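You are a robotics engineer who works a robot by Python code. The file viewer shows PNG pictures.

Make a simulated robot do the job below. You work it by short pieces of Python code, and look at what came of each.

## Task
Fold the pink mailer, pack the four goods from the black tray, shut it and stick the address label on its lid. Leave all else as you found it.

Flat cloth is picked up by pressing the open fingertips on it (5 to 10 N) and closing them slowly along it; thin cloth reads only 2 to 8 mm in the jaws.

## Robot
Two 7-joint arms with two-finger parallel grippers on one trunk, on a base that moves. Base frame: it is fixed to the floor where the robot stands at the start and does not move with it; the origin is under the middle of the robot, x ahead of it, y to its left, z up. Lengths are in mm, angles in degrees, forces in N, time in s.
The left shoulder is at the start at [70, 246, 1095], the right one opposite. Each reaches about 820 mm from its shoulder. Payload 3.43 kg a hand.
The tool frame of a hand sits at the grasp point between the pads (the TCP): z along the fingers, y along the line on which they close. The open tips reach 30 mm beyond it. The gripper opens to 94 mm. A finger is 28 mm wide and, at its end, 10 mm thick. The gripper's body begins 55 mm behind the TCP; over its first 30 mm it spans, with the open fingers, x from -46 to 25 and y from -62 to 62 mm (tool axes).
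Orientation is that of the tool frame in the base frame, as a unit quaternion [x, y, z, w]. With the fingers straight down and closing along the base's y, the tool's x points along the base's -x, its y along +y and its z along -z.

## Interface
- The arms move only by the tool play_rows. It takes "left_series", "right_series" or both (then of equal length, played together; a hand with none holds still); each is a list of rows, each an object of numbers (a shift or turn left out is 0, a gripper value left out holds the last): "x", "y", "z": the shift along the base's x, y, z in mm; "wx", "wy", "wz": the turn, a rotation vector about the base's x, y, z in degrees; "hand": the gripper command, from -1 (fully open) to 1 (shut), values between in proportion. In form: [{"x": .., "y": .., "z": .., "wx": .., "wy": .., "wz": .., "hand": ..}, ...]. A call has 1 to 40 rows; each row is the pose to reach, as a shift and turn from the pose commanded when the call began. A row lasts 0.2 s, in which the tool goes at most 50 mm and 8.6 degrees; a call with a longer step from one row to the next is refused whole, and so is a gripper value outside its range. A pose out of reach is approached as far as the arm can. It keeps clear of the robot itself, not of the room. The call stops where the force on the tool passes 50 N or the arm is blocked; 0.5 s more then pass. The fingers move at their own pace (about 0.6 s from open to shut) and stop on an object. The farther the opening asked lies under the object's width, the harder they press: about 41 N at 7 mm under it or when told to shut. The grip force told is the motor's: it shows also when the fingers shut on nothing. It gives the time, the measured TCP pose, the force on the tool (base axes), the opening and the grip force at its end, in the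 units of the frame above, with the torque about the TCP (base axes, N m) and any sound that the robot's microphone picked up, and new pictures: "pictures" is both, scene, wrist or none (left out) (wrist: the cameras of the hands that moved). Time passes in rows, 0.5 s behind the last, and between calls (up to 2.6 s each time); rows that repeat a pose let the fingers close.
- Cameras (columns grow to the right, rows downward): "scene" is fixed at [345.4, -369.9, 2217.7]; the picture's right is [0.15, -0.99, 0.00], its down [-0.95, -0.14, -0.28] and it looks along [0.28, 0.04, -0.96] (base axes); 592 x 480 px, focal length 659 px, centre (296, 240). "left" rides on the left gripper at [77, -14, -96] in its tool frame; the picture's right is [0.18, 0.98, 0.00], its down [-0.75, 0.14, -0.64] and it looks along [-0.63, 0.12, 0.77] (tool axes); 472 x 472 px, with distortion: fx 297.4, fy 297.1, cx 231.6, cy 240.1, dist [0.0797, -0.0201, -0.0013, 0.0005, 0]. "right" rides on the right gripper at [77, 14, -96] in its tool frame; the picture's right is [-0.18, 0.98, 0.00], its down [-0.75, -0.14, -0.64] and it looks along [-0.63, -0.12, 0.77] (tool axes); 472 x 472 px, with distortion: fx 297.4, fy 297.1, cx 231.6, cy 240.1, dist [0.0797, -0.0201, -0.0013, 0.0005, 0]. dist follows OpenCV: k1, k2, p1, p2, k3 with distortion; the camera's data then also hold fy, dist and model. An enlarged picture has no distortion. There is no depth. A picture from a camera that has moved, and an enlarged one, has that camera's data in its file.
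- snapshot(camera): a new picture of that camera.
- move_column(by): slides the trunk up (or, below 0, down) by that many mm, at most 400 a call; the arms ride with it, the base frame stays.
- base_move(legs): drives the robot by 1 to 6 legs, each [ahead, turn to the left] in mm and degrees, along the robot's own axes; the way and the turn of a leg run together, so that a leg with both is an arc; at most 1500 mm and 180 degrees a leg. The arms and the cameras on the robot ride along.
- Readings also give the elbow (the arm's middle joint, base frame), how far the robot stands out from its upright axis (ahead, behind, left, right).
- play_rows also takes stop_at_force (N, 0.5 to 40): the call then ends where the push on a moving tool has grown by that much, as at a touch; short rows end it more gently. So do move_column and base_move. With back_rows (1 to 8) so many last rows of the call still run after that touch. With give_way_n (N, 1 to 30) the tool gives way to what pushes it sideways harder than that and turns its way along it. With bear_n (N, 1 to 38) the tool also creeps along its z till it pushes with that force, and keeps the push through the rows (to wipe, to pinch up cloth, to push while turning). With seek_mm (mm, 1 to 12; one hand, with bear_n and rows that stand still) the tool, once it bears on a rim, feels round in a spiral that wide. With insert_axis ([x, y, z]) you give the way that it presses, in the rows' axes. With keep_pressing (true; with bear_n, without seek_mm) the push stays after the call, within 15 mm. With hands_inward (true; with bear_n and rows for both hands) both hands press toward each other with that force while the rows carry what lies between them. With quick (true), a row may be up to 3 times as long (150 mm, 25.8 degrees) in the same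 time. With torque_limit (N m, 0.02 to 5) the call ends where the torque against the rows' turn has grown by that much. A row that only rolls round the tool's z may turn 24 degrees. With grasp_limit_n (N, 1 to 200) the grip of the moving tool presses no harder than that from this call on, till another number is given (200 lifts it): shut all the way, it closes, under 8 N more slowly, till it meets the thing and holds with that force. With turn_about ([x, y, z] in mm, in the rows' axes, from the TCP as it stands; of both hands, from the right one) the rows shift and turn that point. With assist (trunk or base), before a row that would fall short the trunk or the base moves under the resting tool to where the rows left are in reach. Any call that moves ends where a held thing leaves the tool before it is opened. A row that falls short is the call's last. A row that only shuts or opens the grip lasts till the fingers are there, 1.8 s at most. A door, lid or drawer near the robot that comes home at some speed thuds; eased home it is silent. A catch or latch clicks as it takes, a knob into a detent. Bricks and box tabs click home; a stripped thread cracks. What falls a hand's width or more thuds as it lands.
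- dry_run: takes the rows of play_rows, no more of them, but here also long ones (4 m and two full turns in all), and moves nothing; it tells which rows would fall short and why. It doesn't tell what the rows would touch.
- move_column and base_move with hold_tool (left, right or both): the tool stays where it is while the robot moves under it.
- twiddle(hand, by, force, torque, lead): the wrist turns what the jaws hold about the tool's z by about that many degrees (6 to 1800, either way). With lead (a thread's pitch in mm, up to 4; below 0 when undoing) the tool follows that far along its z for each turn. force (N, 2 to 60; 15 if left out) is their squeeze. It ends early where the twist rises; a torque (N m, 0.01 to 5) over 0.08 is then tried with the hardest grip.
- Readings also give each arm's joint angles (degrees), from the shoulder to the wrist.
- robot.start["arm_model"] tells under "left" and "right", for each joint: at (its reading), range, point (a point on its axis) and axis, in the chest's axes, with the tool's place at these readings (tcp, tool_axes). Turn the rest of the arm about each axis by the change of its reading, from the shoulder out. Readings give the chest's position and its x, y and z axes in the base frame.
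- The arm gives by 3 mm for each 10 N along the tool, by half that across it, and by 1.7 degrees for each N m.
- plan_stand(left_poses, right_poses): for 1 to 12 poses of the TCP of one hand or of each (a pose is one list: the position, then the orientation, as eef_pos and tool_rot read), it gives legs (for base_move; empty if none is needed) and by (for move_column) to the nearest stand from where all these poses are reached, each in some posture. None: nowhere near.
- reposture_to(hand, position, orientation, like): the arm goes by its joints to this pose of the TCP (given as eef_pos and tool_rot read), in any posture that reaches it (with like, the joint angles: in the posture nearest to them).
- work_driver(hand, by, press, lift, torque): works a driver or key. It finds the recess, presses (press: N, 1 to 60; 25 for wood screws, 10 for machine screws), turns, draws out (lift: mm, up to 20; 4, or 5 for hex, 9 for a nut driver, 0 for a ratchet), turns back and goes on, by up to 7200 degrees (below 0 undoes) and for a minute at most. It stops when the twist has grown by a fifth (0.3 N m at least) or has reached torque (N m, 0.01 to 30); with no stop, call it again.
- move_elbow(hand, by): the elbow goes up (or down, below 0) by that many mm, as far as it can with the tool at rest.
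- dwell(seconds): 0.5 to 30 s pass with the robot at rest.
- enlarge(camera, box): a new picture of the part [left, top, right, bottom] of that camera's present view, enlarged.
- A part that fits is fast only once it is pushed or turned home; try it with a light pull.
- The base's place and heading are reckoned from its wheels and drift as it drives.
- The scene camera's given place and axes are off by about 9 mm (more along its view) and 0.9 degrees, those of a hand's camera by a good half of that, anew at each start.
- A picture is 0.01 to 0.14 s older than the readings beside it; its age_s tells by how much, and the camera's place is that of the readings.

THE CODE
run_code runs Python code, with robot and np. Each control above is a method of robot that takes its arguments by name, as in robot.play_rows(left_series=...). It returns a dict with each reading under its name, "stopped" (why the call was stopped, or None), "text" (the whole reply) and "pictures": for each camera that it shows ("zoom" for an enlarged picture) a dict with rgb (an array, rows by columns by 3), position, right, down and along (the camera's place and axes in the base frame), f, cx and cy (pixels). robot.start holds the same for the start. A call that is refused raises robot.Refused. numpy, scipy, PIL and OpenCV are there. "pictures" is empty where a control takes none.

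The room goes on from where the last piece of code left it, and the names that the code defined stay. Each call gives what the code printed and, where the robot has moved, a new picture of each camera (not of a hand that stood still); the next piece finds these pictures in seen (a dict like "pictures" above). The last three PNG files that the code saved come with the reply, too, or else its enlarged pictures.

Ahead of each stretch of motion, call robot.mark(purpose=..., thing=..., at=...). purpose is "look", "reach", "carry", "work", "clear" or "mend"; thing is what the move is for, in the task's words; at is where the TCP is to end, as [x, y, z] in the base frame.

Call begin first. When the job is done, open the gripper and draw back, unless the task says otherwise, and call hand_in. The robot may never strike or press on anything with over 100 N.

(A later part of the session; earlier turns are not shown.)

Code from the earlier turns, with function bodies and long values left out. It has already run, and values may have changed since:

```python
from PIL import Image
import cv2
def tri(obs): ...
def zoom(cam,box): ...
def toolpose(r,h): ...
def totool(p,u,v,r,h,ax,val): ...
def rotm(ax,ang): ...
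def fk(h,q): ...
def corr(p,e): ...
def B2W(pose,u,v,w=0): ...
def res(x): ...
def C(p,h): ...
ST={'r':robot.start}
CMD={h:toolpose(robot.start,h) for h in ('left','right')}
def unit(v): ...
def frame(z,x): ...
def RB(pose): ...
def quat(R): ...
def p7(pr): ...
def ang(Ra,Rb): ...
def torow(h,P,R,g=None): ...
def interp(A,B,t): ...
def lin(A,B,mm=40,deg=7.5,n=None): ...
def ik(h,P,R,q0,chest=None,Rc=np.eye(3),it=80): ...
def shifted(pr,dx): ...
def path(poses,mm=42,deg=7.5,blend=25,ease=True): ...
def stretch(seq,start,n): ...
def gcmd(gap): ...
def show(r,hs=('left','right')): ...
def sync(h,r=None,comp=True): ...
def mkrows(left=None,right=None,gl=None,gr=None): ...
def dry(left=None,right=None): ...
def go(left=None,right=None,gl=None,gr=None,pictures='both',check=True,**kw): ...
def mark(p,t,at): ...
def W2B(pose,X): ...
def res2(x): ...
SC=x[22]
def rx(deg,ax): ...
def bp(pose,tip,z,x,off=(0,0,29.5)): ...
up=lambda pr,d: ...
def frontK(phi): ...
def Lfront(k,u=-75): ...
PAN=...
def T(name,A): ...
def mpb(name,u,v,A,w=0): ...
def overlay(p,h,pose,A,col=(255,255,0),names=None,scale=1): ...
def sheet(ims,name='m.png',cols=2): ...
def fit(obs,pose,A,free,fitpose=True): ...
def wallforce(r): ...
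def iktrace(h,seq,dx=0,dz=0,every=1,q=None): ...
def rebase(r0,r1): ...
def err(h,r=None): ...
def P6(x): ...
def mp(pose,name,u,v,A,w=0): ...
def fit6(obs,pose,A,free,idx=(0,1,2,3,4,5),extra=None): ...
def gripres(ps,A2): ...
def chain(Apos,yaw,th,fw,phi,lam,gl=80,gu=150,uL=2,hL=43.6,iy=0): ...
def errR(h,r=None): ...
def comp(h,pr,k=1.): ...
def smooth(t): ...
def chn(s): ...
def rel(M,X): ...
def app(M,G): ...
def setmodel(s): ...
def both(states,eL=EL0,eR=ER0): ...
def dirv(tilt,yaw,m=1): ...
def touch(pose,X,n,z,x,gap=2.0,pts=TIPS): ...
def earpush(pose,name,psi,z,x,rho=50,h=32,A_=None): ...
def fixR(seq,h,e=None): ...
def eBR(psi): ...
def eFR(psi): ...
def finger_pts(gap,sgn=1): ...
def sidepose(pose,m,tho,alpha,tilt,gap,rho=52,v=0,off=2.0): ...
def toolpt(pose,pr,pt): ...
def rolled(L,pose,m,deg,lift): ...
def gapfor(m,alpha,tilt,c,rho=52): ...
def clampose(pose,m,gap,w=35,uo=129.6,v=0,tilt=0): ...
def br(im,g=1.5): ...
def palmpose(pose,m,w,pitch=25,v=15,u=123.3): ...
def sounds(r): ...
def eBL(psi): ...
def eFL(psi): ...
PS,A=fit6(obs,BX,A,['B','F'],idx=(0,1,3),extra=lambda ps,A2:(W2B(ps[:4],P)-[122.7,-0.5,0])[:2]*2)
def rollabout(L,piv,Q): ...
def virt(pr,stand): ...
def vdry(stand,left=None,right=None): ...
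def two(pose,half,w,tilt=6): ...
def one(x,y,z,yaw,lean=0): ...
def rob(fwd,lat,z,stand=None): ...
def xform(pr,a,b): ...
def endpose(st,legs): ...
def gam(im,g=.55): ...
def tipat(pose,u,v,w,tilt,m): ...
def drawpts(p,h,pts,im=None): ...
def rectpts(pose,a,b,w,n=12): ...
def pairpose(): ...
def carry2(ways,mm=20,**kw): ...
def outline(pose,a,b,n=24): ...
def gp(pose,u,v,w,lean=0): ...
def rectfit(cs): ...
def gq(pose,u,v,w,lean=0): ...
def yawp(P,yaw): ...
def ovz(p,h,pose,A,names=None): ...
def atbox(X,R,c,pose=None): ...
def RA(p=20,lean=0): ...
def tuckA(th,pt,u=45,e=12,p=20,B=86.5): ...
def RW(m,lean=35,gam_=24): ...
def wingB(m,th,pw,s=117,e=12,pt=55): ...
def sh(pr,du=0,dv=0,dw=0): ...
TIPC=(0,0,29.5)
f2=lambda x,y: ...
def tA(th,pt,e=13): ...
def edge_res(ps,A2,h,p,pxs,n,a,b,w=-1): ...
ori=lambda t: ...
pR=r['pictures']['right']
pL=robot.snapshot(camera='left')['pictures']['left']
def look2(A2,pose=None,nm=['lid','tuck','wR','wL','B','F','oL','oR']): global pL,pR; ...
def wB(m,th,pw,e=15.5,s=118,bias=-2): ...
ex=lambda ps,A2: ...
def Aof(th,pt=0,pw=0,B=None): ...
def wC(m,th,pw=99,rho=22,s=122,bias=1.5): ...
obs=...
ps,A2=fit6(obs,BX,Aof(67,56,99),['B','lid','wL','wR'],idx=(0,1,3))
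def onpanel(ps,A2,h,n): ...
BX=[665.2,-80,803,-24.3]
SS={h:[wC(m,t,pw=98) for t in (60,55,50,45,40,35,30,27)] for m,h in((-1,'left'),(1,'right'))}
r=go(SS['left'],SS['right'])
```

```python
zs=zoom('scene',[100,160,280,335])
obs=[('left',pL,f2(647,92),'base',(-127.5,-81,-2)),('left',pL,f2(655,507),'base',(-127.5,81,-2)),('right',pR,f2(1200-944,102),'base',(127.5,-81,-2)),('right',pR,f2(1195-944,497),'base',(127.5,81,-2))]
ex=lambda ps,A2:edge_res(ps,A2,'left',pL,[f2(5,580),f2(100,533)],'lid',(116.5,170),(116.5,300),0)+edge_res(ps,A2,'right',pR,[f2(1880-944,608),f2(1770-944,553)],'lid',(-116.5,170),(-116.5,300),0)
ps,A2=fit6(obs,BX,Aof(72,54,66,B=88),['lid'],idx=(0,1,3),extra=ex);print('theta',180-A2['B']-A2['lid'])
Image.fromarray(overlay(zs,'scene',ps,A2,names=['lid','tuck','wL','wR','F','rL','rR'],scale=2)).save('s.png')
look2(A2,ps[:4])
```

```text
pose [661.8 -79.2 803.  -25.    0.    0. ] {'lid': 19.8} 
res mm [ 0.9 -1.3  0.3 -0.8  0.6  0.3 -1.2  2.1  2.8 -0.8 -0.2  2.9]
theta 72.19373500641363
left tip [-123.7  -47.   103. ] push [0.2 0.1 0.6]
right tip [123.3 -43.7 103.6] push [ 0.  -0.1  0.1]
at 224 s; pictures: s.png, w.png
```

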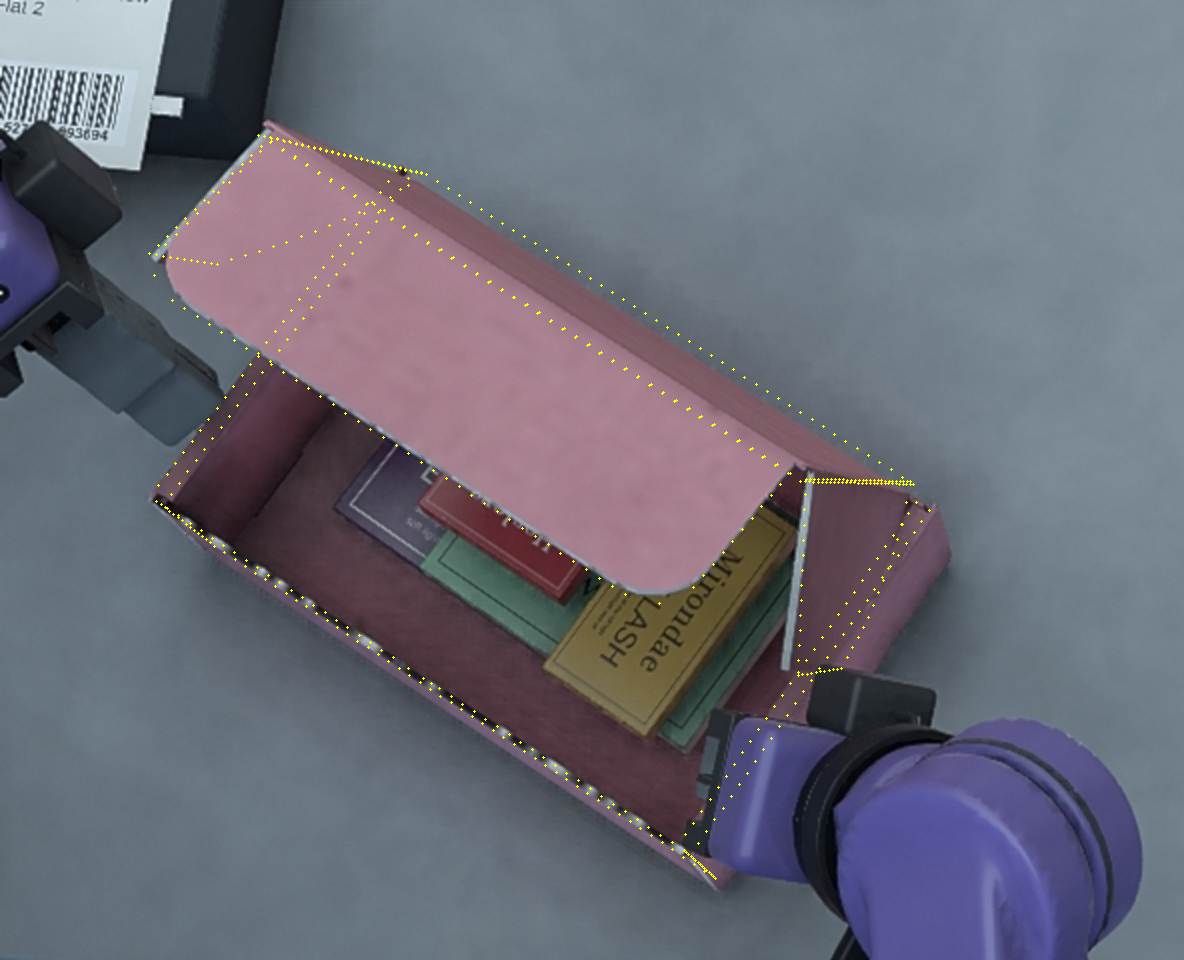

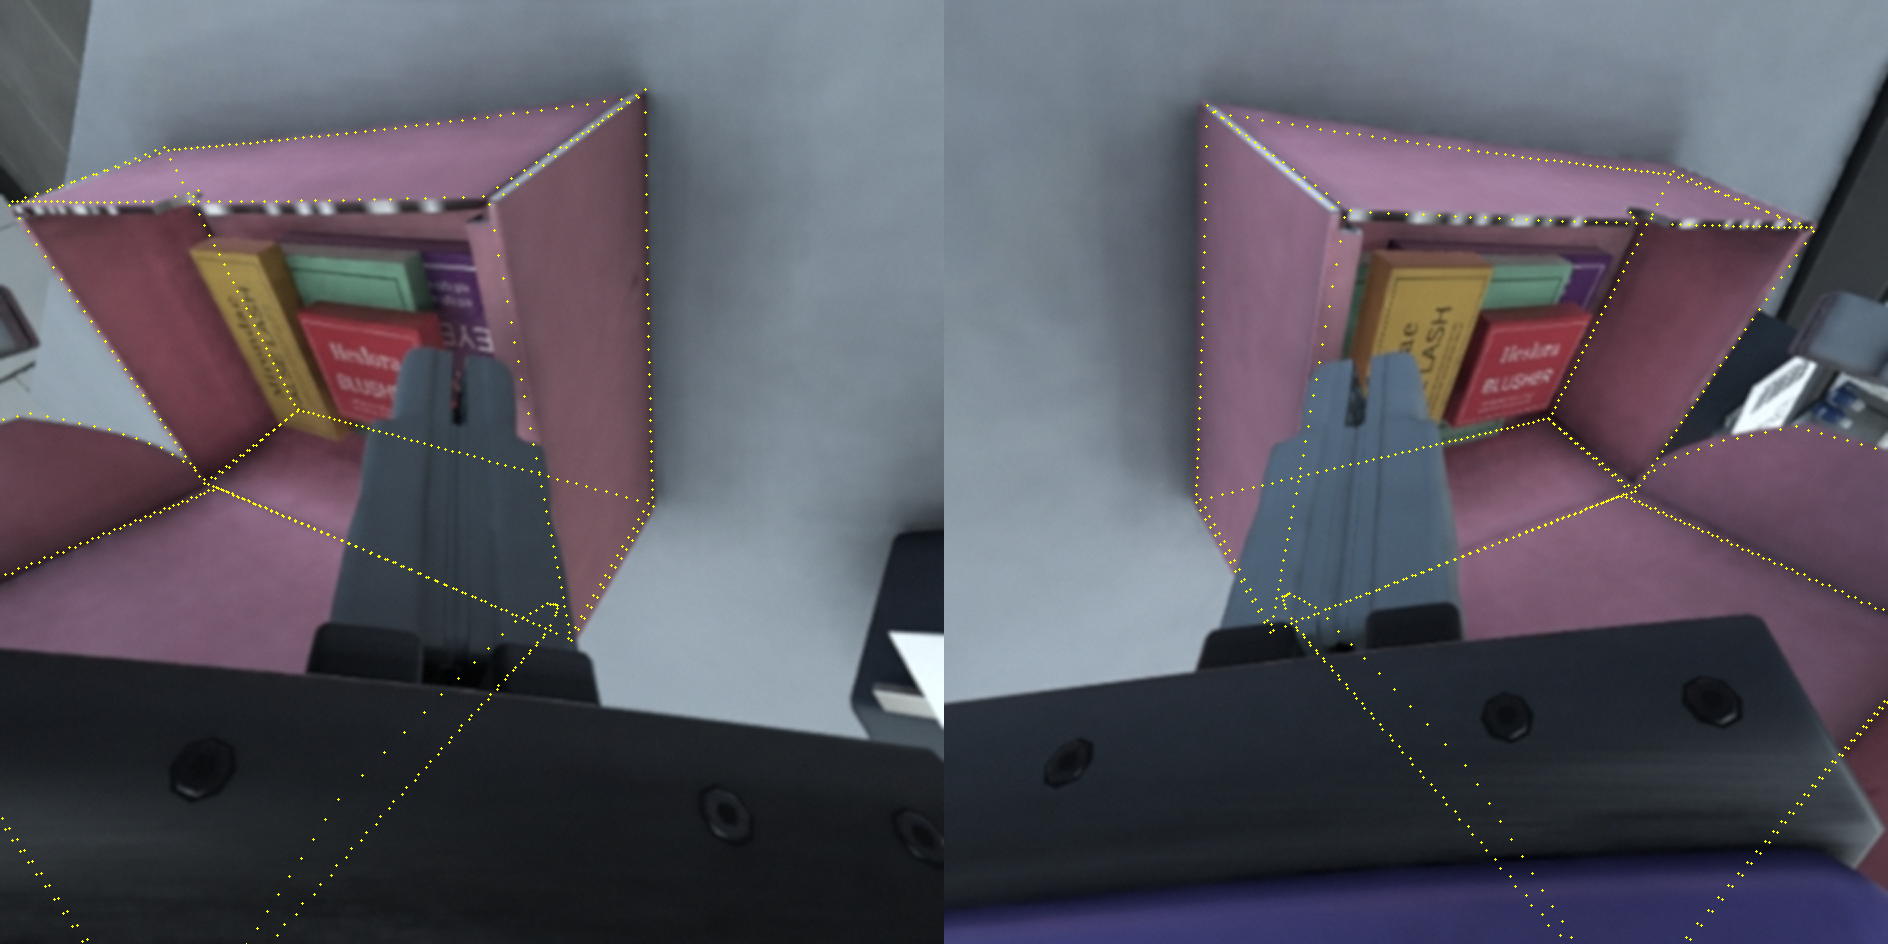

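```python
from matplotlib.path import Path as MPath
```

```text
Traceback (most recent call last):
  File "code129", line 1, in <module>
    from matplotlib.path import Path as MPath
ModuleNotFoundError: No module named 'matplotlib'
at 224 s; pictures: none, as the robot has not moved
```

```python
BX=[661.8,-79.2,803,-25.0]
def Aof(th,pt=0,pw=0,B=None):
    A2=dict(A);A2['B']=B if B is not None else min(91.5,87.5+.4*max(0,72-th));A2['lid']=180-th-A2['B'];A2['tuck']=pt;A2['wL']=A2['wR']=pw;return A2
CL={}
for n in ['F','B','lid','tuck','wL','wR','oL','oR','rL','rR','iL','iR']:
    poly=np.array(PAN[n][2],np.float32);lo,hi=poly.min(0),poly.max(0)
    G=[(x,y) for x in np.arange(lo[0],hi[0],3) for y in np.arange(lo[1],hi[1],3) if cv2.pointPolygonTest(poly,(float(x),float(y)),False)>=0]
    for a_,b_ in zip(poly,np.roll(poly,-1,0)):G+=[tuple(a_+(b_-a_)*t) for t in np.linspace(0,1,int(np.linalg.norm(b_-a_)/1.5)+2)]
    G=np.array(G)*SC;CL[n]=np.c_[G,-np.ones(len(G))]
def hboxes(h,g):
    cy=-14 if h=='left' else 14;by=max(50,g/2+15)
    return {'f+':((-14,g/2,1.5),(14,g/2+10,29.5)),'f-':((-14,-g/2-10,1.5),(14,-g/2,29.5)),'s+':((-14,g/2,-55),(14,g/2+15,1.5)),'s-':((-14,-g/2-15,-55),(14,-g/2,1.5)),
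            'body':((-46,-by,-130),(25,by,-55)),'cam':((25,cy-25,-125),(103,cy+25,-75)),'wrist':((-45,-45,-260),(45,45,-130))}
def clear(h,pr,g,A2,pose=None,thr=10):
    pose=BX if pose is None else pose;out=[]
    for n,G in CL.items():
        Rp,t=T(n,A2);Wd=np.array(pose[:3])+(G@Rp.T+t)@RB(pose).T;Q=(Wd-pr[0])@pr[1]
        for k,(lo,hi) in hboxes(h,g).items():
            q=np.maximum(np.array(lo)-Q,Q-np.array(hi));d=(np.linalg.norm(np.maximum(q,0),axis=1)+np.minimum(q.max(1),0)).min()-1
            if d<thr:out.append((k,n,round(float(d),1)))
    return out
def ftips(g,sy): return np.array([[sx*13.5,sy*(g/2+y),29.5] for sx in(-1,1) for y in(0,10)])
def groove(R,g,A2,sy,n1,n2,third,mg=1.5):
    "finger sy touches the outside of panel n1, the other one that of n2; third(c1,c2)->(row,rhs)"
    M=[];b=[];cs=[]
    for s_,n in((sy,n1),(-sy,n2)):
        Rp,t=T(n,A2);nn=Rp[:,2];pts=ftips(g,s_)@R.T;sup=pts@nn;wt=np.exp((sup-sup.max())/1.0);cs.append(wt@pts/wt.sum())
        M.append(nn);b.append(nn@t-2-mg-sup.max())
    row,rhs=third(*cs);M.append(row);b.append(rhs);P=np.linalg.solve(np.array(M),np.array(b))
    return (B2W(BX,*P),RB(BX)@R),[P+c for c in cs]
def RV(m,lean=35,gm=38):
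    z=dirv(lean,0,m);R=frame(z,(0,-1,0));R1=rx(gm,z)@R;R2=rx(-gm,z)@R
    return R1 if m*R1[0,0]<0 else R2
def wV(m,th,pw=94,g=40,s=112,info=False):
    A2=Aof(th,55,pw);R=RV(m);sy=1 if R[1,1]>0 else -1;Rl,t=T('lid',A2);es=Rl[:,1]
    pr,cs=groove(R,g,A2,sy,'lid','wR' if m==1 else 'wL',lambda c1,c2:(es,es@t+159*SC+s-es@c1))
    if info:print(th,'contacts (u,s,d)',[(Rl.T@(c-t)-[0,159*SC,0]).round(0).tolist() for c in cs],'tip',toolpt(BX,pr,TIPC).round(0),clear('right' if m==1 else 'left',pr,g,A2))
    return pr
ths=[72,64,56,48,40,32,26,22]
sR=[wV(1,t,info=True) for t in ths];sL=[wV(-1,t,info=(t in(72,22))) for t in ths]
dry(sL,sR);iktrace('left',sL,every=2);iktrace('right',sR,every=2)
```

```text
72 contacts (u,s,d) [[90.0, 112.0, -4.0], [115.0, 102.0, 26.0]] tip [109.  49. 170.] [('f+', 'lid', 1.2), ('s+', 'lid', 8.4), ('f-', 'wR', 1.4)]
64 contacts (u,s,d) [[90.0, 112.0, -4.0], [115.0, 107.0, 27.0]] tip [109.  30. 164.] [('f+', 'lid', 1.2), ('f-', 'wR', 1.6)]
56 contacts (u,s,d) [[90.0, 112.0, -4.0], [115.0, 111.0, 27.0]] tip [109.  15. 157.] [('f+', 'lid', 1.3), ('f-', 'wR', 1.9)]
48 contacts (u,s,d) [[90.0, 112.0, -4.0], [115.0, 115.0, 27.0]] tip [109.   3. 147.] [('f+', 'lid', 1.3), ('f-', 'wR', 1.7)]
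40 contacts (u,s,d) [[90.0, 112.0, -4.0], [115.0, 119.0, 26.0]] tip [109.  -9. 136.] [('f+', 'lid', 1.4), ('f-', 'wR', 1.7)]
32 contacts (u,s,d) [[90.0, 112.0, -4.0], [115.0, 124.0, 25.0]] tip [109. -19. 124.] [('f+', 'lid', 1.6), ('f-', 'wR', 1.4)]
26 contacts (u,s,d) [[94.0, 112.0, -4.0], [116.0, 134.0, 24.0]] tip [109. -31. 117.] [('f+', 'lid', 1.6), ('f+', 'wR', 9.8), ('f-', 'wR', 1.6)]
22 contacts (u,s,d) [[99.0, 112.0, -4.0], [116.0, 144.0, 22.0]] tip [110. -42. 114.] [('f+', 'lid', 1.7), ('f+', 'wR', 9.3), ('f-', 'wR', 3.8)]
72 contacts (u,s,d) [[-90.0, 112.0, -4.0], [-115.0, 102.0, 26.0]] tip [-109.   49.  170.] [('f-', 'lid', 1.5), ('s-', 'lid', 8.3), ('f+', 'wL', 1.4)]
22 contacts (u,s,d) [[-99.0, 112.0, -4.0], [-116.0, 144.0, 22.0]] tip [-110.  -42.  114.] [('f-', 'lid', 1.6), ('f+', 'wL', 3.8), ('f-', 'wL', 9.3)]
dry: every row is in reach
left 0 [759.  15. 997.] [114.  32.  69.  99. -32. -60. 102.] 0.0
left 2 [729.  29. 984.] [116.  35.  67. 107. -36. -55. 105.] 0.0
left 4 [707.  39. 964.] [116.  36.  65. 113. -41. -50. 107.] 0.0
left 6 [687.  48. 944.] [117.  37.  62. 118. -46. -45. 109.] 0.0
left 7 [677.  53. 941.] [118.  37.  61. 121. -48. -43. 110.] 0.0
right 0 [ 653. -214.  997.] [125.  75.  59. 108. -27. -84.  92.] 0.0
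right 2 [ 622. -200.  984.] [126.  82.  58. 116. -31. -84.  94.] 0.0
right 4 [ 601. -190.  964.] [125.  87.  57. 122. -35. -82.  95.] 0.0
right 6 [ 581. -181.  944.] [124.  91.  56. 126. -39. -82.  95.] 0.0
right 7 [ 570. -176.  941.] [124.  94.  56. 129. -40. -82.  96.] 0.0
at 224 s; pictures: scene
```

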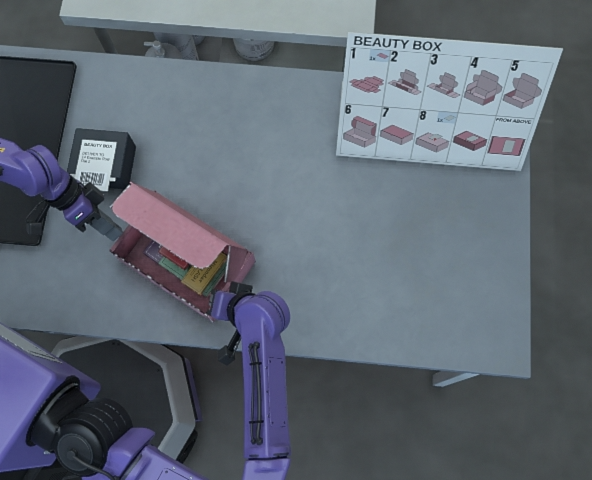

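```python
def wV(m,th,pw=94,g=40,s=114,info=False):
    A2=Aof(th,55,pw);R=RV(m);sy=1 if R[1,1]>0 else -1;Rl,t=T('lid',A2);es=Rl[:,1];cf=R@[13.5,sy*g/2,29.5]
    pr,cs=groove(R,g,A2,sy,'lid','wR' if m==1 else 'wL',lambda c1,c2:(es,es@t+159*SC+s-es@cf))
    if info:print(th,'contacts (u,s,d)',[(Rl.T@(c-t)-[0,159*SC,0]).round(0).tolist() for c in cs],'tip',toolpt(BX,pr,TIPC).round(0),clear('right' if m==1 else 'left',pr,g,A2))
    return pr
for t in (72,40,30,26,22):wV(1,t,info=True)
SS={};An=Aof(72.5,55,69)
for m,h in((-1,'left'),(1,'right')):
    inn=wV(m,74.5);out=sh(inn,m*38,0,0);s0=CMD[h]
    mid=atbox((m*168,-12,135),RB(BX).T@interp(s0,out,.55)[1],TIPC)
    SS[h]=path([s0,mid,sh(out,m*8,0,0),out,sh(inn,m*20,0,0)],mm=30,blend=16)+[sh(inn,m*9,0,0),wV(m,73)]
n=len(SS['right']);gs=[2,2,10,25]+[40]*n;print(len(SS['left']),n)
for p_,g_ in zip(SS['right'],gs):print(toolpt(BX,p_,TIPC).round(0),clear('right',p_,g_,An))
```

```text
72 contacts (u,s,d) [[90.0, 114.0, -4.0], [115.0, 104.0, 26.0]] tip [109.  48. 172.] [('f+', 'lid', 1.4), ('s+', 'lid', 8.4), ('f-', 'wR', 1.6)]
40 contacts (u,s,d) [[90.0, 114.0, -4.0], [115.0, 121.0, 26.0]] tip [109. -10. 138.] [('f+', 'lid', 1.5), ('f-', 'wR', 1.4)]
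30 contacts (u,s,d) [[91.0, 112.0, -4.0], [116.0, 126.0, 24.0]] tip [109. -22. 122.] [('f+', 'lid', 1.6), ('f-', 'wR', 1.6)]
26 contacts (u,s,d) [[94.0, 107.0, -4.0], [116.0, 128.0, 24.0]] tip [109. -26. 115.] [('f+', 'lid', 1.7), ('f+', 'wR', 9.8), ('f-', 'wR', 1.8)]
22 contacts (u,s,d) [[99.0, 98.0, -4.0], [116.0, 130.0, 22.0]] tip [110. -29. 108.] [('f+', 'lid', 1.7), ('f+', 'wR', 9.3), ('f-', 'wR', 1.6)]
12 12
[129. -39. 107.] []
[138. -33. 114.] []
[148. -26. 121.] [('f+', 'wR', 7.7), ('s+', 'wR', 7.5)]
[158. -19. 128.] [('f+', 'wR', -0.5)]
[166. -11. 135.] [('f+', 'wR', 1.2)]
[165.   5. 145.] [('f+', 'wR', 2.3)]
[161.  22. 155.] [('f+', 'wR', 7.0)]
[158.  39. 165.] []
[143.  53. 173.] [('f+', 'lid', 9.1), ('f+', 'wR', 9.1)]
[129.  53. 173.] [('f+', 'lid', 5.3), ('f+', 'wR', 6.8), ('f-', 'wR', 10.0)]
[118.  53. 173.] [('f+', 'lid', 5.3), ('f-', 'wR', 0.4)]
[109.  50. 172.] [('f+', 'lid', 2.3), ('s+', 'lid', 9.2), ('f-', 'wR', -5.5), ('s-', 'wR', 7.7)]
at 224 s; pictures: none, as the robot has not moved
```

```python
SS={}
for m,h in((-1,'left'),(1,'right')):
    inn=wV(m,74.5);out=sh(inn,m*38,0,0);s0=CMD[h]
    mid=atbox((m*180,-12,135),RB(BX).T@interp(s0,out,.55)[1],TIPC)
    SS[h]=path([s0,mid,sh(out,m*16,0,0),out,sh(inn,m*20,0,0)],mm=30,blend=16)+[sh(inn,m*9,0,0),wV(m,73)]
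gs=[2,2,2,10,25]+[40]*(len(SS['right'])-5)
for h in SS:print(h,[min([c[2] for c in clear(h,p_,g_,An,thr=30)]+[30]) for p_,g_ in zip(SS[h],gs)])
for m,h in((-1,'left'),(1,'right')):SS[h]+=[wV(m,t) for t in (69,63)]
gc=[gcmd(g_) for g_ in gs]
mark('mend','mailer lid side wings',SS['right'][-1][0])
r=go(SS['left'],SS['right'],gl=gc,gr=gc);sounds(r)
look2(Aof(63,55,94))
```

```text
left [18.9, 16.6, 13.9, 12.4, 17.1, 10.7, 14.2, 18.1, 22.2, 8.3, 5.3, 0.1, -5.1]
right [17.5, 14.6, 12.6, 11.9, 16.9, 10.8, 14.1, 18.1, 22.2, 8.4, 5.3, 0.4, -5.5]
t 227.8 stopped: None
  left P [738.8  25.1 992.1] err [-0.5  1.2 -0.3] 0.3 F [0.7, 2.0, 0.1] M [0.09, 0.02, -0.05] gap 40.6 0.2 q [115.9, 34.0, 68.3, 104.8, -34.2, -57.7, 104.6]
  right P [ 631.7 -204.6  992.1] err [-0.9  0.2 -0.3] 0.3 F [-1.3, -1.6, -0.1] M [-0.02, 0.03, 0.05] gap 40.5 0.4 q [118.2, 80.2, 67.1, 113.8, -30.0, -85.9, 95.4]
  extra {"left joints allow a turn about the tool's z of": [310.0, -130.0], "right joints allow a turn about the tool's z of": [80.0, -270.0]}
[]
left tip [-110.2   25.8  164.9] push [ 2.1  0.2 -0.1]
right tip [109.6  25.7 164.9] push [-2.   0.5  0.1]
at 228 s; pictures: scene, right, left, w.png
```

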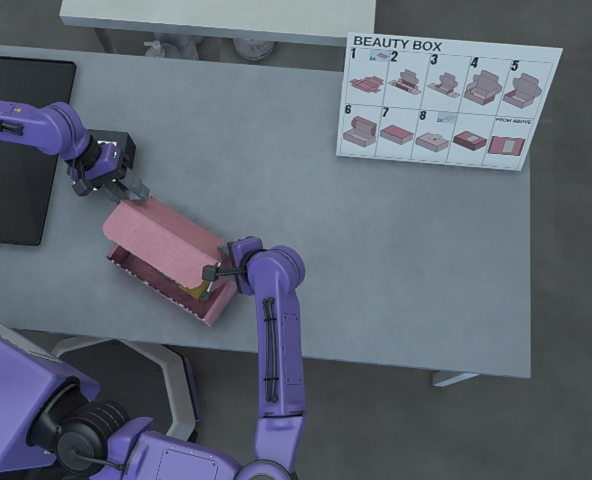

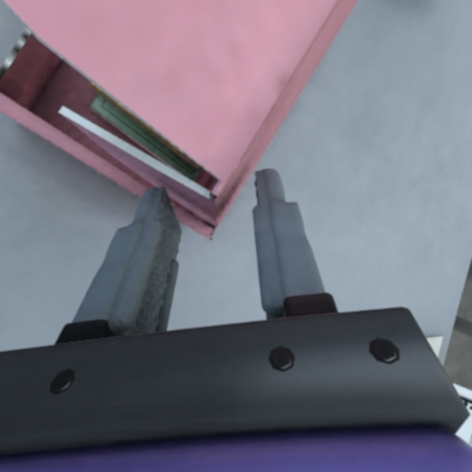

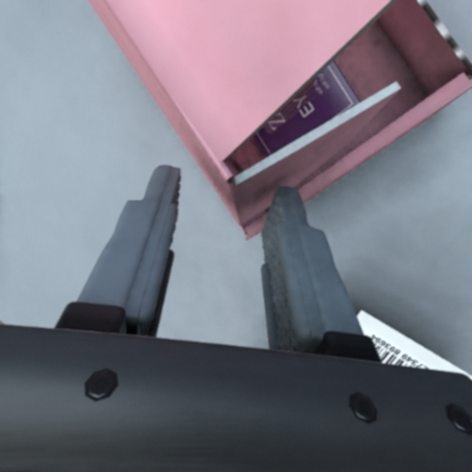

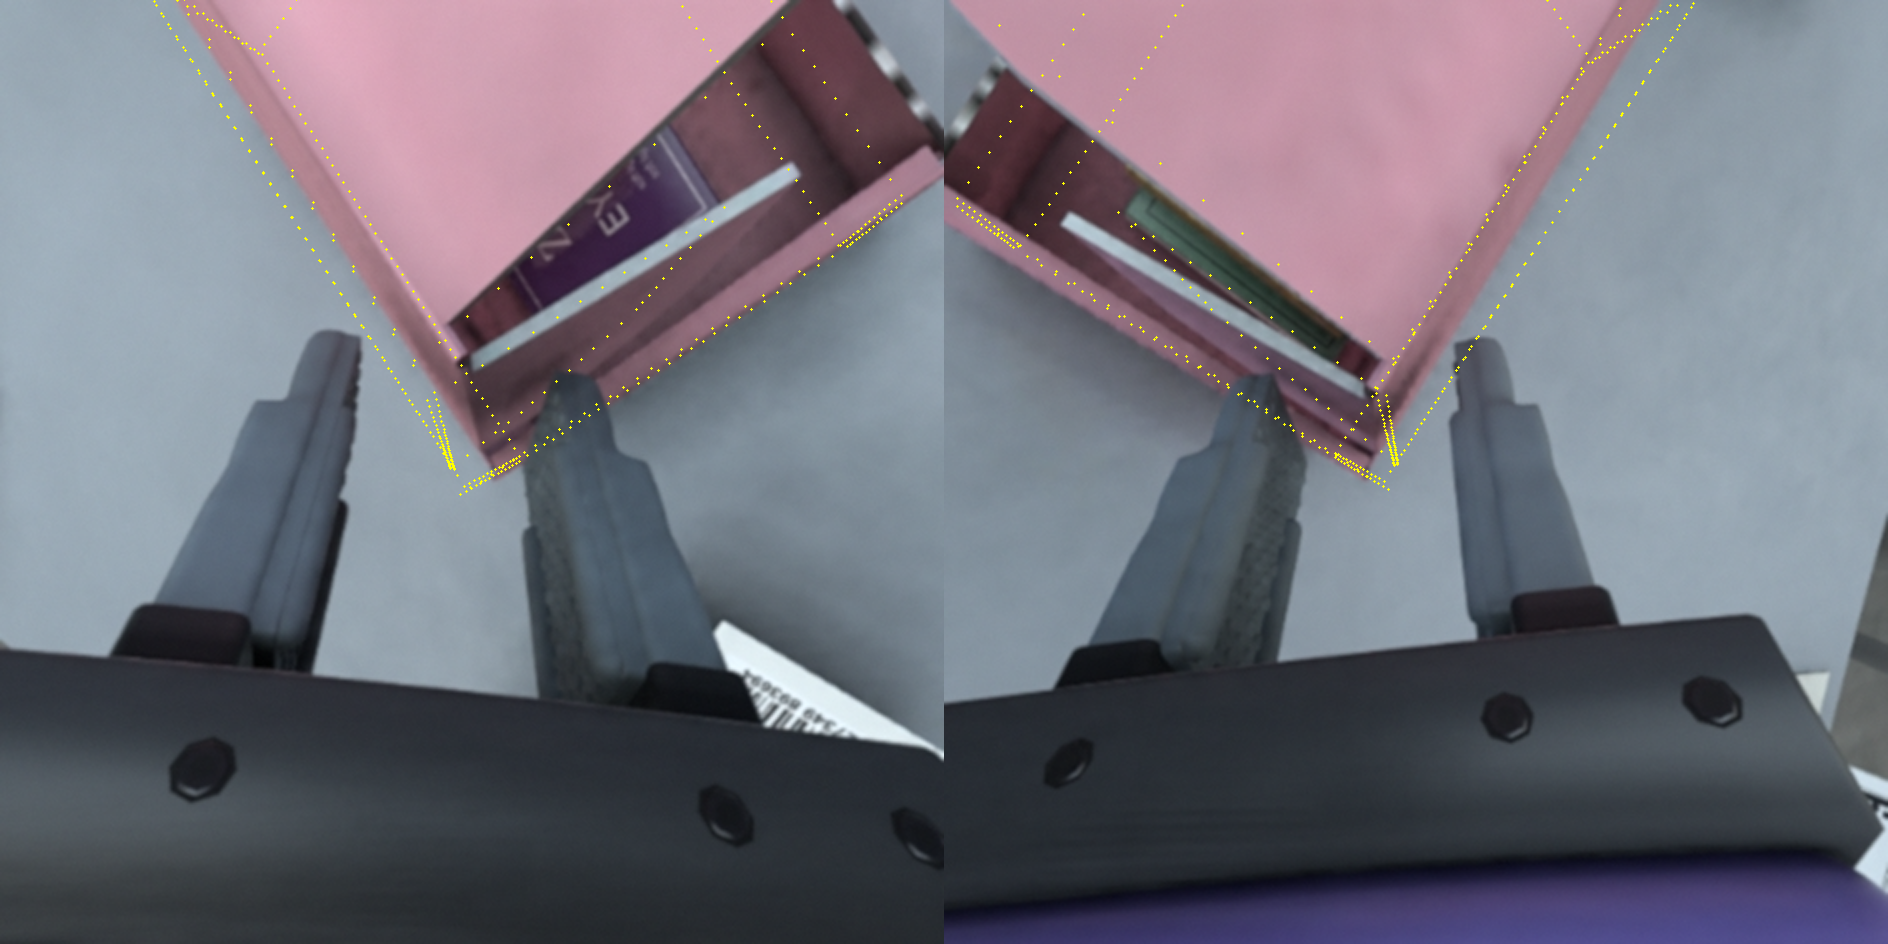

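```python
obs=[('left',pL,f2(797,170),'wL',(-186,284.5,-1)),('left',pL,f2(474,364),'wL',(-116.5,308,-1)),('left',pL,f2(495,478),'oL',(-207,81,-2)),('left',pL,f2(450,326),'tuck',(-111.5,316,-2)),
('right',pR,f2(1064-944,219),'wR',(186,284.5,-1)),('right',pR,f2(1364-944,391),'wR',(116.5,308,-1)),('right',pR,f2(1368-944,481),'oR',(207,81,-2)),('right',pR,f2(1383-944,362),'tuck',(111.5,316,-2))]
ex=lambda ps,A2:edge_res(ps,A2,'left',pL,[f2(842,5),f2(935,130)],'F',(-100,-159),(-50,-159))+edge_res(ps,A2,'right',pR,[f2(1000-944,65),f2(950-944,135)],'F',(100,-159),(50,-159))
ps,A2=fit6(obs,BX,Aof(66,55,87),['B','lid','wL','wR'],idx=(0,1,3),extra=ex);print('theta',180-A2['B']-A2['lid'],W2B(BX,ps[:3]))
for h in CMD:print(h,clear(h,toolpose(r,h),40.5,A2,ps[:4]))
look2(A2,ps[:4]);zs=zoom('scene',[95,180,255,340])
```

```text
pose [652.2 -76.  803.  -23.6   0.    0. ] {'B': 91.6, 'lid': 23.7, 'wL': 90.5, 'wR': 90.0} 
res mm [-0.   0.  -0.4  0.1 -2.3  2.2 -0.7 -0.9  0.1  0.1  0.  -0.2  1.9  0.7
 -0.1 -1.4  1.5  1.3 -0.8 -0. ]
theta 64.704016802105 [  1.09621891 -10.02968461   0.        ]
left [('f-', 'lid', 8.7), ('f+', 'wL', 1.8)]
right [('f+', 'lid', 4.9), ('f-', 'wR', 0.2)]
left tip [-110.4   38.4  164.9] push [ 2.1  0.2 -0.1]
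right tip [109.3  33.2 164.9] push [-2.   0.5  0.1]
at 228 s; pictures: w.png
```

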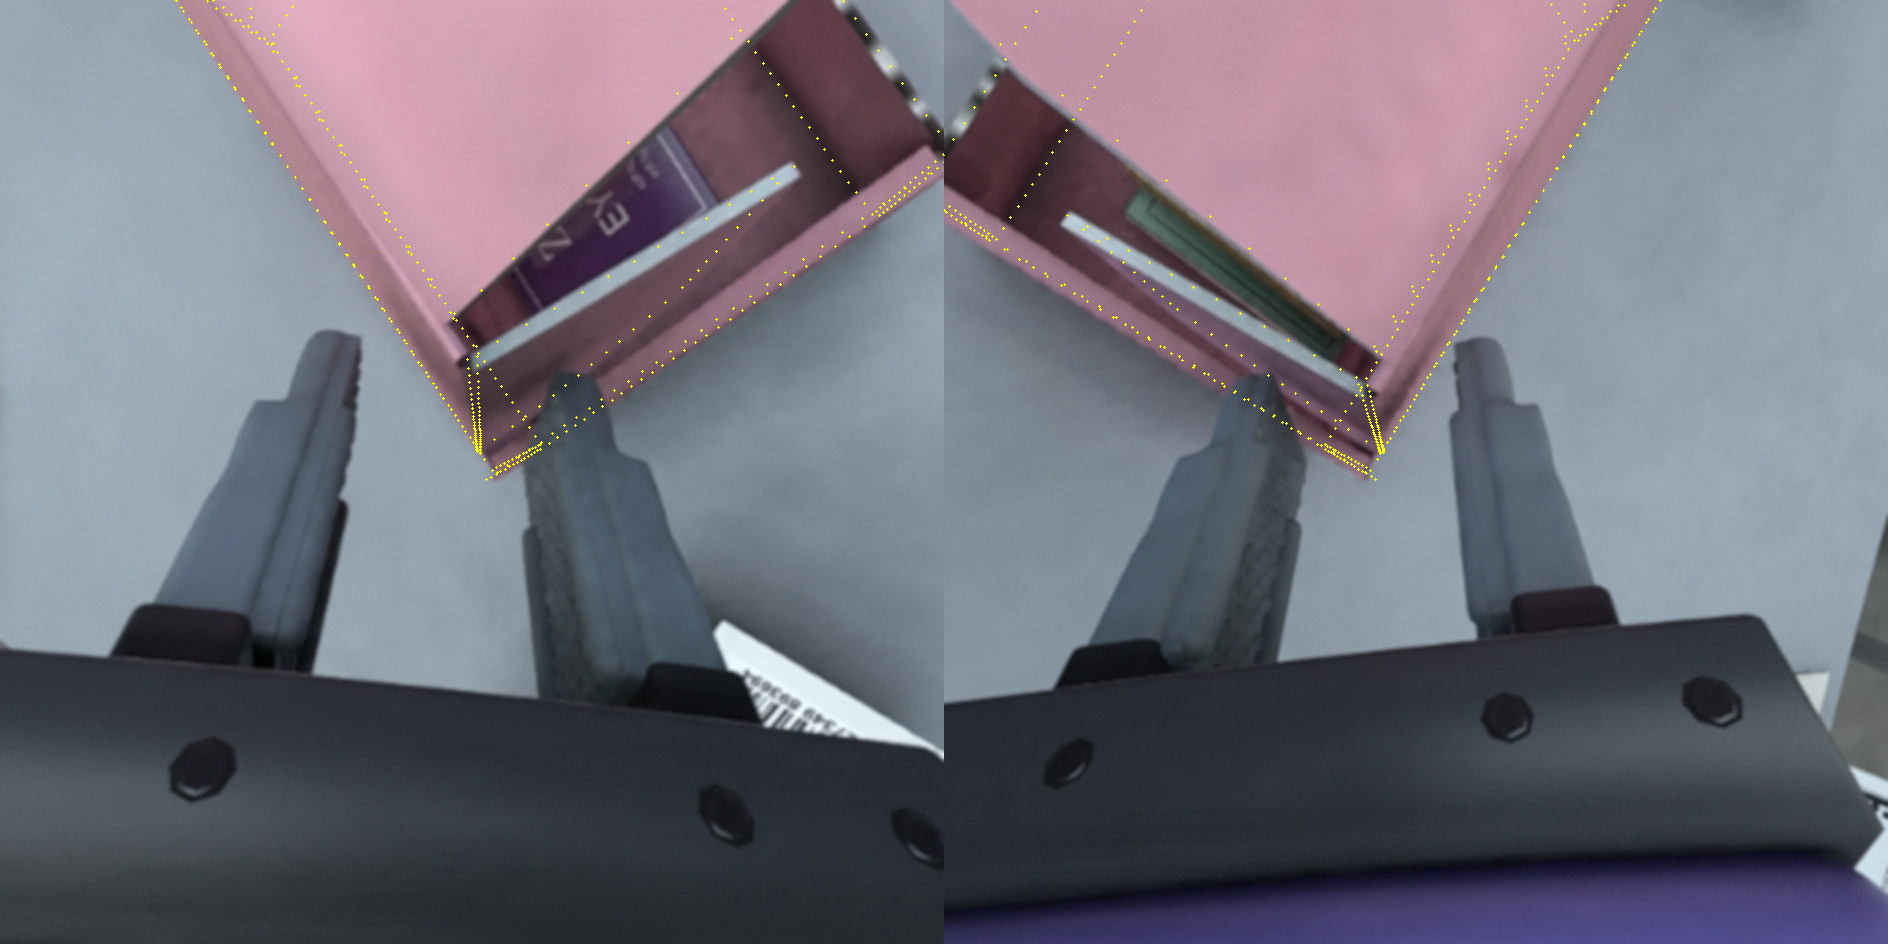

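```python
BX=[652.2,-76,803,-23.8]
def wV(m,th,pw=96,g=40.5,s=106,info=False):
    A2=Aof(th,55,pw,B=91.5);R=RV(m);sy=1 if R[1,1]>0 else -1;Rl,t=T('lid',A2);es=Rl[:,1];cf=R@[13.5,-sy*g/2,29.5]
    pr,cs=groove(R,g,A2,sy,'lid','wR' if m==1 else 'wL',lambda c1,c2:(es,es@t+159*SC+s-es@cf),mg=.7)
    if info:print(th,'contacts (u,s,d)',[(Rl.T@(c-t)-[0,159*SC,0]).round(0).tolist() for c in cs],'tip',toolpt(BX,pr,TIPC).round(0),clear('right' if m==1 else 'left',pr,g,A2))
    return pr
Rl,t_=T('lid',A2)
for m,h in((-1,'left'),(1,'right')):
    R=RV(m);sy=1 if R[1,1]>0 else -1;print(h,(Rl.T@(toolpt(BX,toolpose(r,h),(13.5,-sy*20.2,29.5))-t_)-[0,159*SC,0]).round(1),toolpt(BX,CMD[h],TIPC).round(1))
ths=[63,58,52,46,40,34,29,25,23]
SS={'right':[wV(1,t,info=True) for t in ths],'left':[wV(-1,t) for t in ths]}
```

```text
left [-117.3  102.5   19. ] [-109.6   39.   165.2]
right [115.  104.6  23.4] [108.9  34.4 165.2]
63 contacts (u,s,d) [[87.0, 111.0, -3.0], [113.0, 106.0, 28.0]] tip [107.  27. 162.] [('f+', 'lid', 0.9), ('f-', 'wR', 0.5)]
58 contacts (u,s,d) [[87.0, 108.0, -3.0], [113.0, 106.0, 28.0]] tip [107.  20. 155.] [('f+', 'lid', 0.8), ('f-', 'wR', 0.5)]
52 contacts (u,s,d) [[87.0, 105.0, -3.0], [113.0, 106.0, 28.0]] tip [107.  12. 146.] [('f+', 'lid', 1.0), ('f-', 'wR', 0.5)]
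46 contacts (u,s,d) [[87.0, 102.0, -3.0], [113.0, 106.0, 28.0]] tip [107.   6. 137.] [('f+', 'lid', 1.1), ('f-', 'wR', 0.5)]
40 contacts (u,s,d) [[87.0, 99.0, -3.0], [114.0, 106.0, 27.0]] tip [107.   1. 127.] [('f+', 'lid', 1.3), ('f-', 'wR', 0.8)]
34 contacts (u,s,d) [[88.0, 95.0, -3.0], [114.0, 106.0, 26.0]] tip [107.  -3. 117.] [('f+', 'lid', 1.2), ('f-', 'wR', 0.7)]
29 contacts (u,s,d) [[89.0, 90.0, -3.0], [114.0, 106.0, 25.0]] tip [107.  -5. 109.] [('f+', 'lid', 1.0), ('f-', 'wR', 0.5)]
25 contacts (u,s,d) [[93.0, 81.0, -3.0], [114.0, 106.0, 24.0]] tip [108.  -6. 102.] [('f+', 'lid', 0.7), ('f-', 'wR', 0.9), ('f-', 'oR', 9.2), ('f-', 'rR', 9.2)]
23 contacts (u,s,d) [[96.0, 76.0, -3.0], [114.0, 106.0, 23.0]] tip [108.  -7. 100.] [('f+', 'lid', 0.7), ('f-', 'wR', 0.6), ('f-', 'oR', 7.0), ('f-', 'rR', 7.0)]
at 228 s; pictures: none, as the robot has not moved
```

```python
ths=[62,57,51,45,39,33,28,24]
SS={'right':[wV(1,t) for t in ths],'left':[wV(-1,t) for t in ths]}
mark('work','mailer lid',SS['right'][-1][0])
r=go(SS['left'],SS['right']);sounds(r)
look2(Aof(24,55,96));zs=zoom('scene',[90,180,260,345])
```

```text
t 230.4 stopped: None
  left P [695.6  41.2 927.9] err [-0.8  0.6 -0.2] 0.2 F [1.4, 1.8, -0.1] M [0.03, -0.03, -0.05] gap 39.9 0.6 q [115.6, 34.9, 60.5, 116.2, -47.5, -43.0, 108.6]
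  right P [ 593.  -186.3  929.5] err [-2.9  1.   1.4] 0.4 F [-2.2, -0.5, 2.7] M [0.04, 0.01, 0.04] gap 40.3 1.9 q [114.4, 88.2, 62.0, 123.1, -39.3, -78.5, 90.2]
  extra {"left joints allow a turn about the tool's z of": [300.0, -150.0], "right joints allow a turn about the tool's z of": [80.0, -260.0]}
[]
left tip [-107.9   -7.5  100.7] push [ 2.2 -0.6  0.1]
right tip [107.8  -9.5 102.4] push [-1.3  1.8 -2.7]
at 231 s; pictures: scene, right, left, w.png
```

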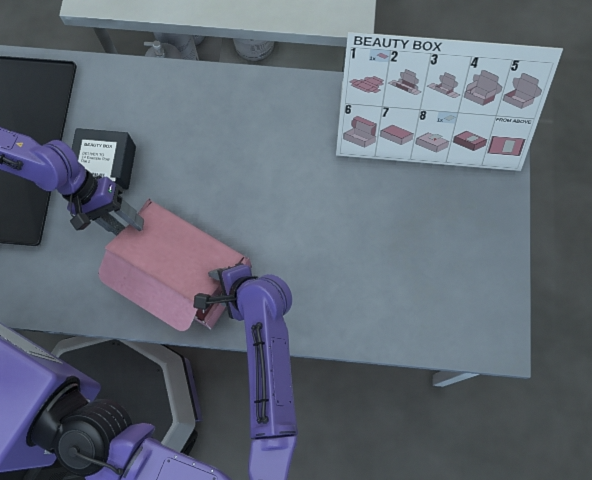

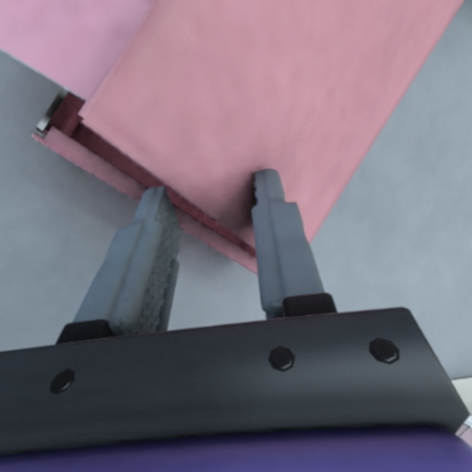

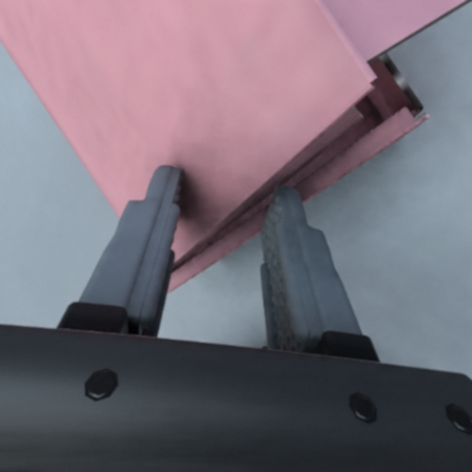

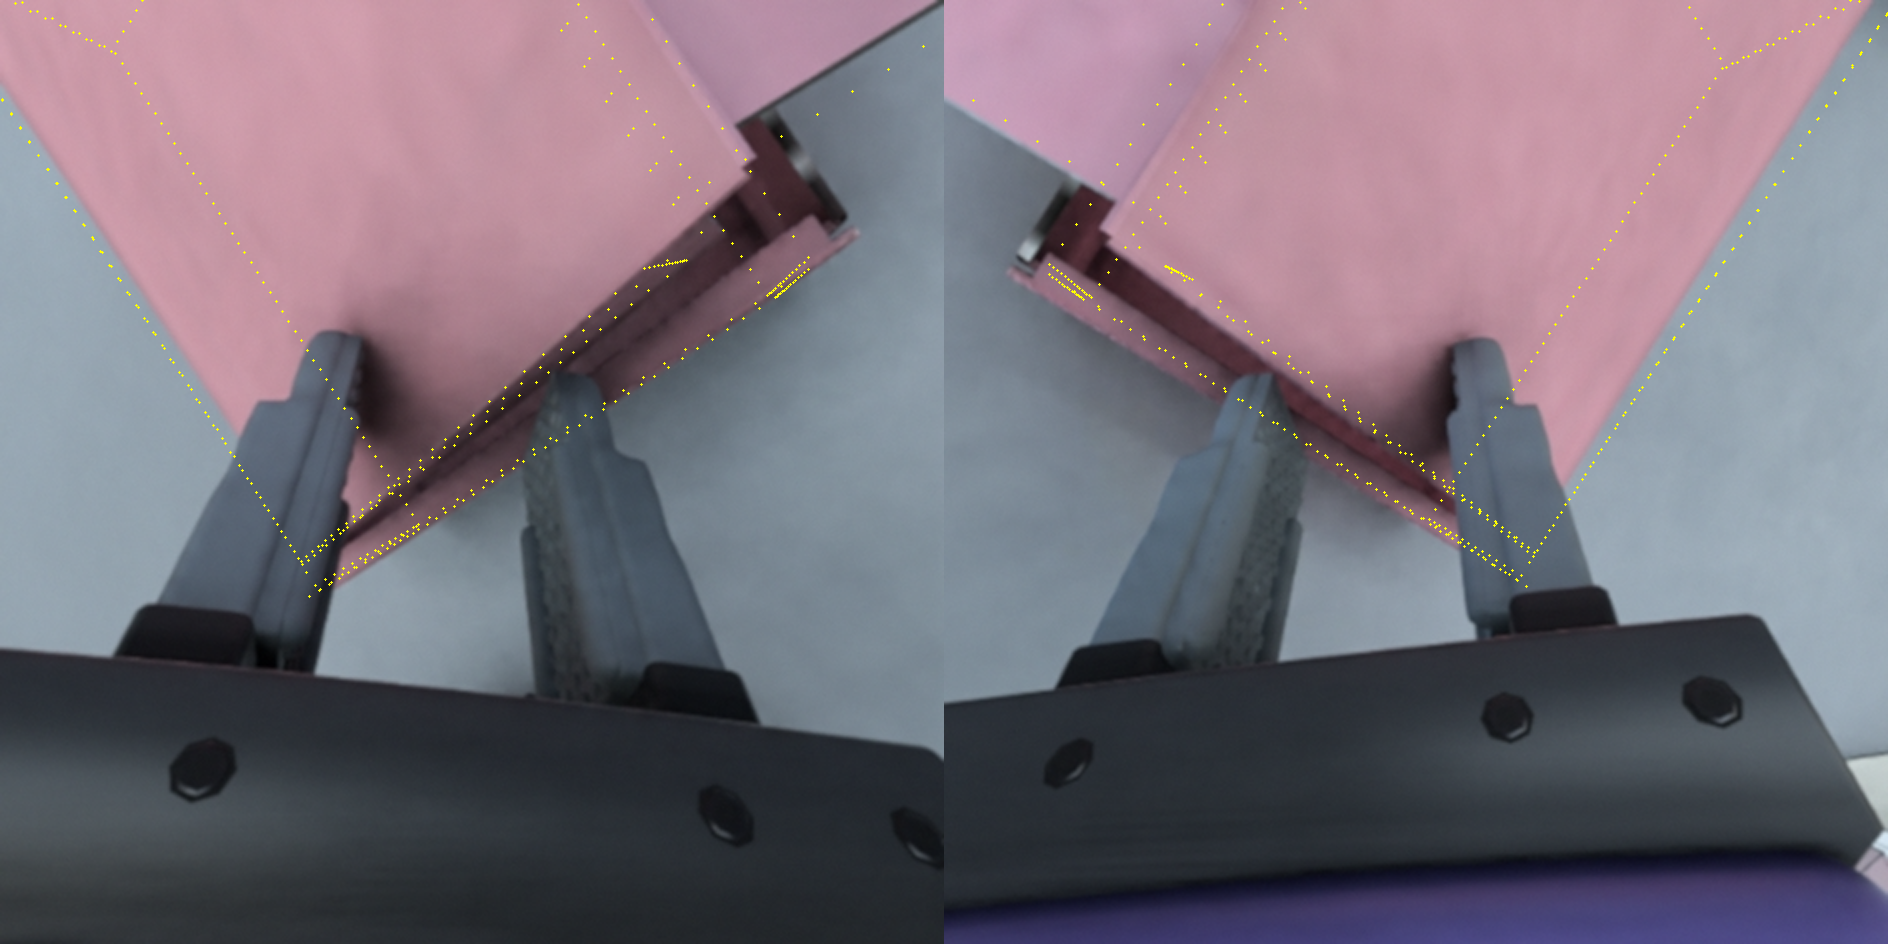

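```python
obs=[('left',pL,f2(858,234),'oL',(-207,-81,-2)),('left',pL,f2(755,160),'lid',(-116.5,316,-2)),('right',pR,f2(1008-944,275),'oR',(207,-81,-2)),('right',pR,f2(1102-944,230),'lid',(116.5,316,-2))]
ex=lambda ps,A2:edge_res(ps,A2,'left',pL,[f2(5,85),f2(235,432)],'lid',(-100,159),(-50,159),-2)+edge_res(ps,A2,'right',pR,[f2(1872-944,3),f2(1565-944,485)],'lid',(100,159),(50,159),-2)
ps,A2=fit6(obs,BX,Aof(23,55,93),['B','lid'],idx=(0,1,3),extra=ex);print('theta',180-A2['B']-A2['lid'],W2B(BX,ps[:3]))
BXo=list(BX);BX=[float(v) for v in ps[:4]]
SS={}
for m,h in((-1,'left'),(1,'right')):
    d0=W2B(BX,CMD[h][0])-W2B(BX,wV(m,23)[0]);print(h,d0.round(1))
    SS[h]=[sh(wV(m,t),m*o,d0[1]*k,0) for t,o,k in ((27,4,.9),(34,6,.7),(41,7,.5),(48,8,.3),(53,9,0))]
mark('clear','mailer lid',SS['right'][-1][0])
r=go(SS['left'],SS['right']);sounds(r)
look2(Aof(45,55,88))
```

```text
pose [644.8 -74.  803.  -22.9   0.    0. ] {'B': 91.8, 'lid': 63.2} 
res mm [-0.  -0.  -0.1  0.1  0.3 -0.4 -0.3  0.4  0.2  0.6  0.2  0.3]
theta 25.086245691297016 [ 1.11058285 -7.57649998  0.        ]
left [-1.   9.6  1.2]
right [-1.2  5.7  1.2]
t 232.0 stopped: None
  left P [707.5  42.8 974.2] err [-1.3 -0.7 -0.7] 0.6 F [-0.7, -0.5, -0.1] M [-0.01, 0.01, -0.04] gap 39.8 0.1 q [118.8, 37.2, 64.3, 114.7, -40.6, -50.4, 109.2]
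  right P [ 603.7 -201.6  975.5] err [-1.5  0.1  0.6] 0.2 F [-0.1, 0.6, 0.7] M [-0.01, -0.01, -0.02] gap 40.1 0.0 q [118.6, 85.9, 65.1, 118.8, -31.6, -86.6, 93.5]
  extra {"left joints allow a turn about the tool's z of": [310.0, -140.0], "right joints allow a turn about the tool's z of": [80.0, -260.0]}
[]
left tip [-115.2   12.3  146.9] push [-0.7  0.5  0.1]
right tip [116.6  11.9 148.4] push [ 0.5  0.3 -0.7]
at 232 s; pictures: scene, right, left, w.png
```

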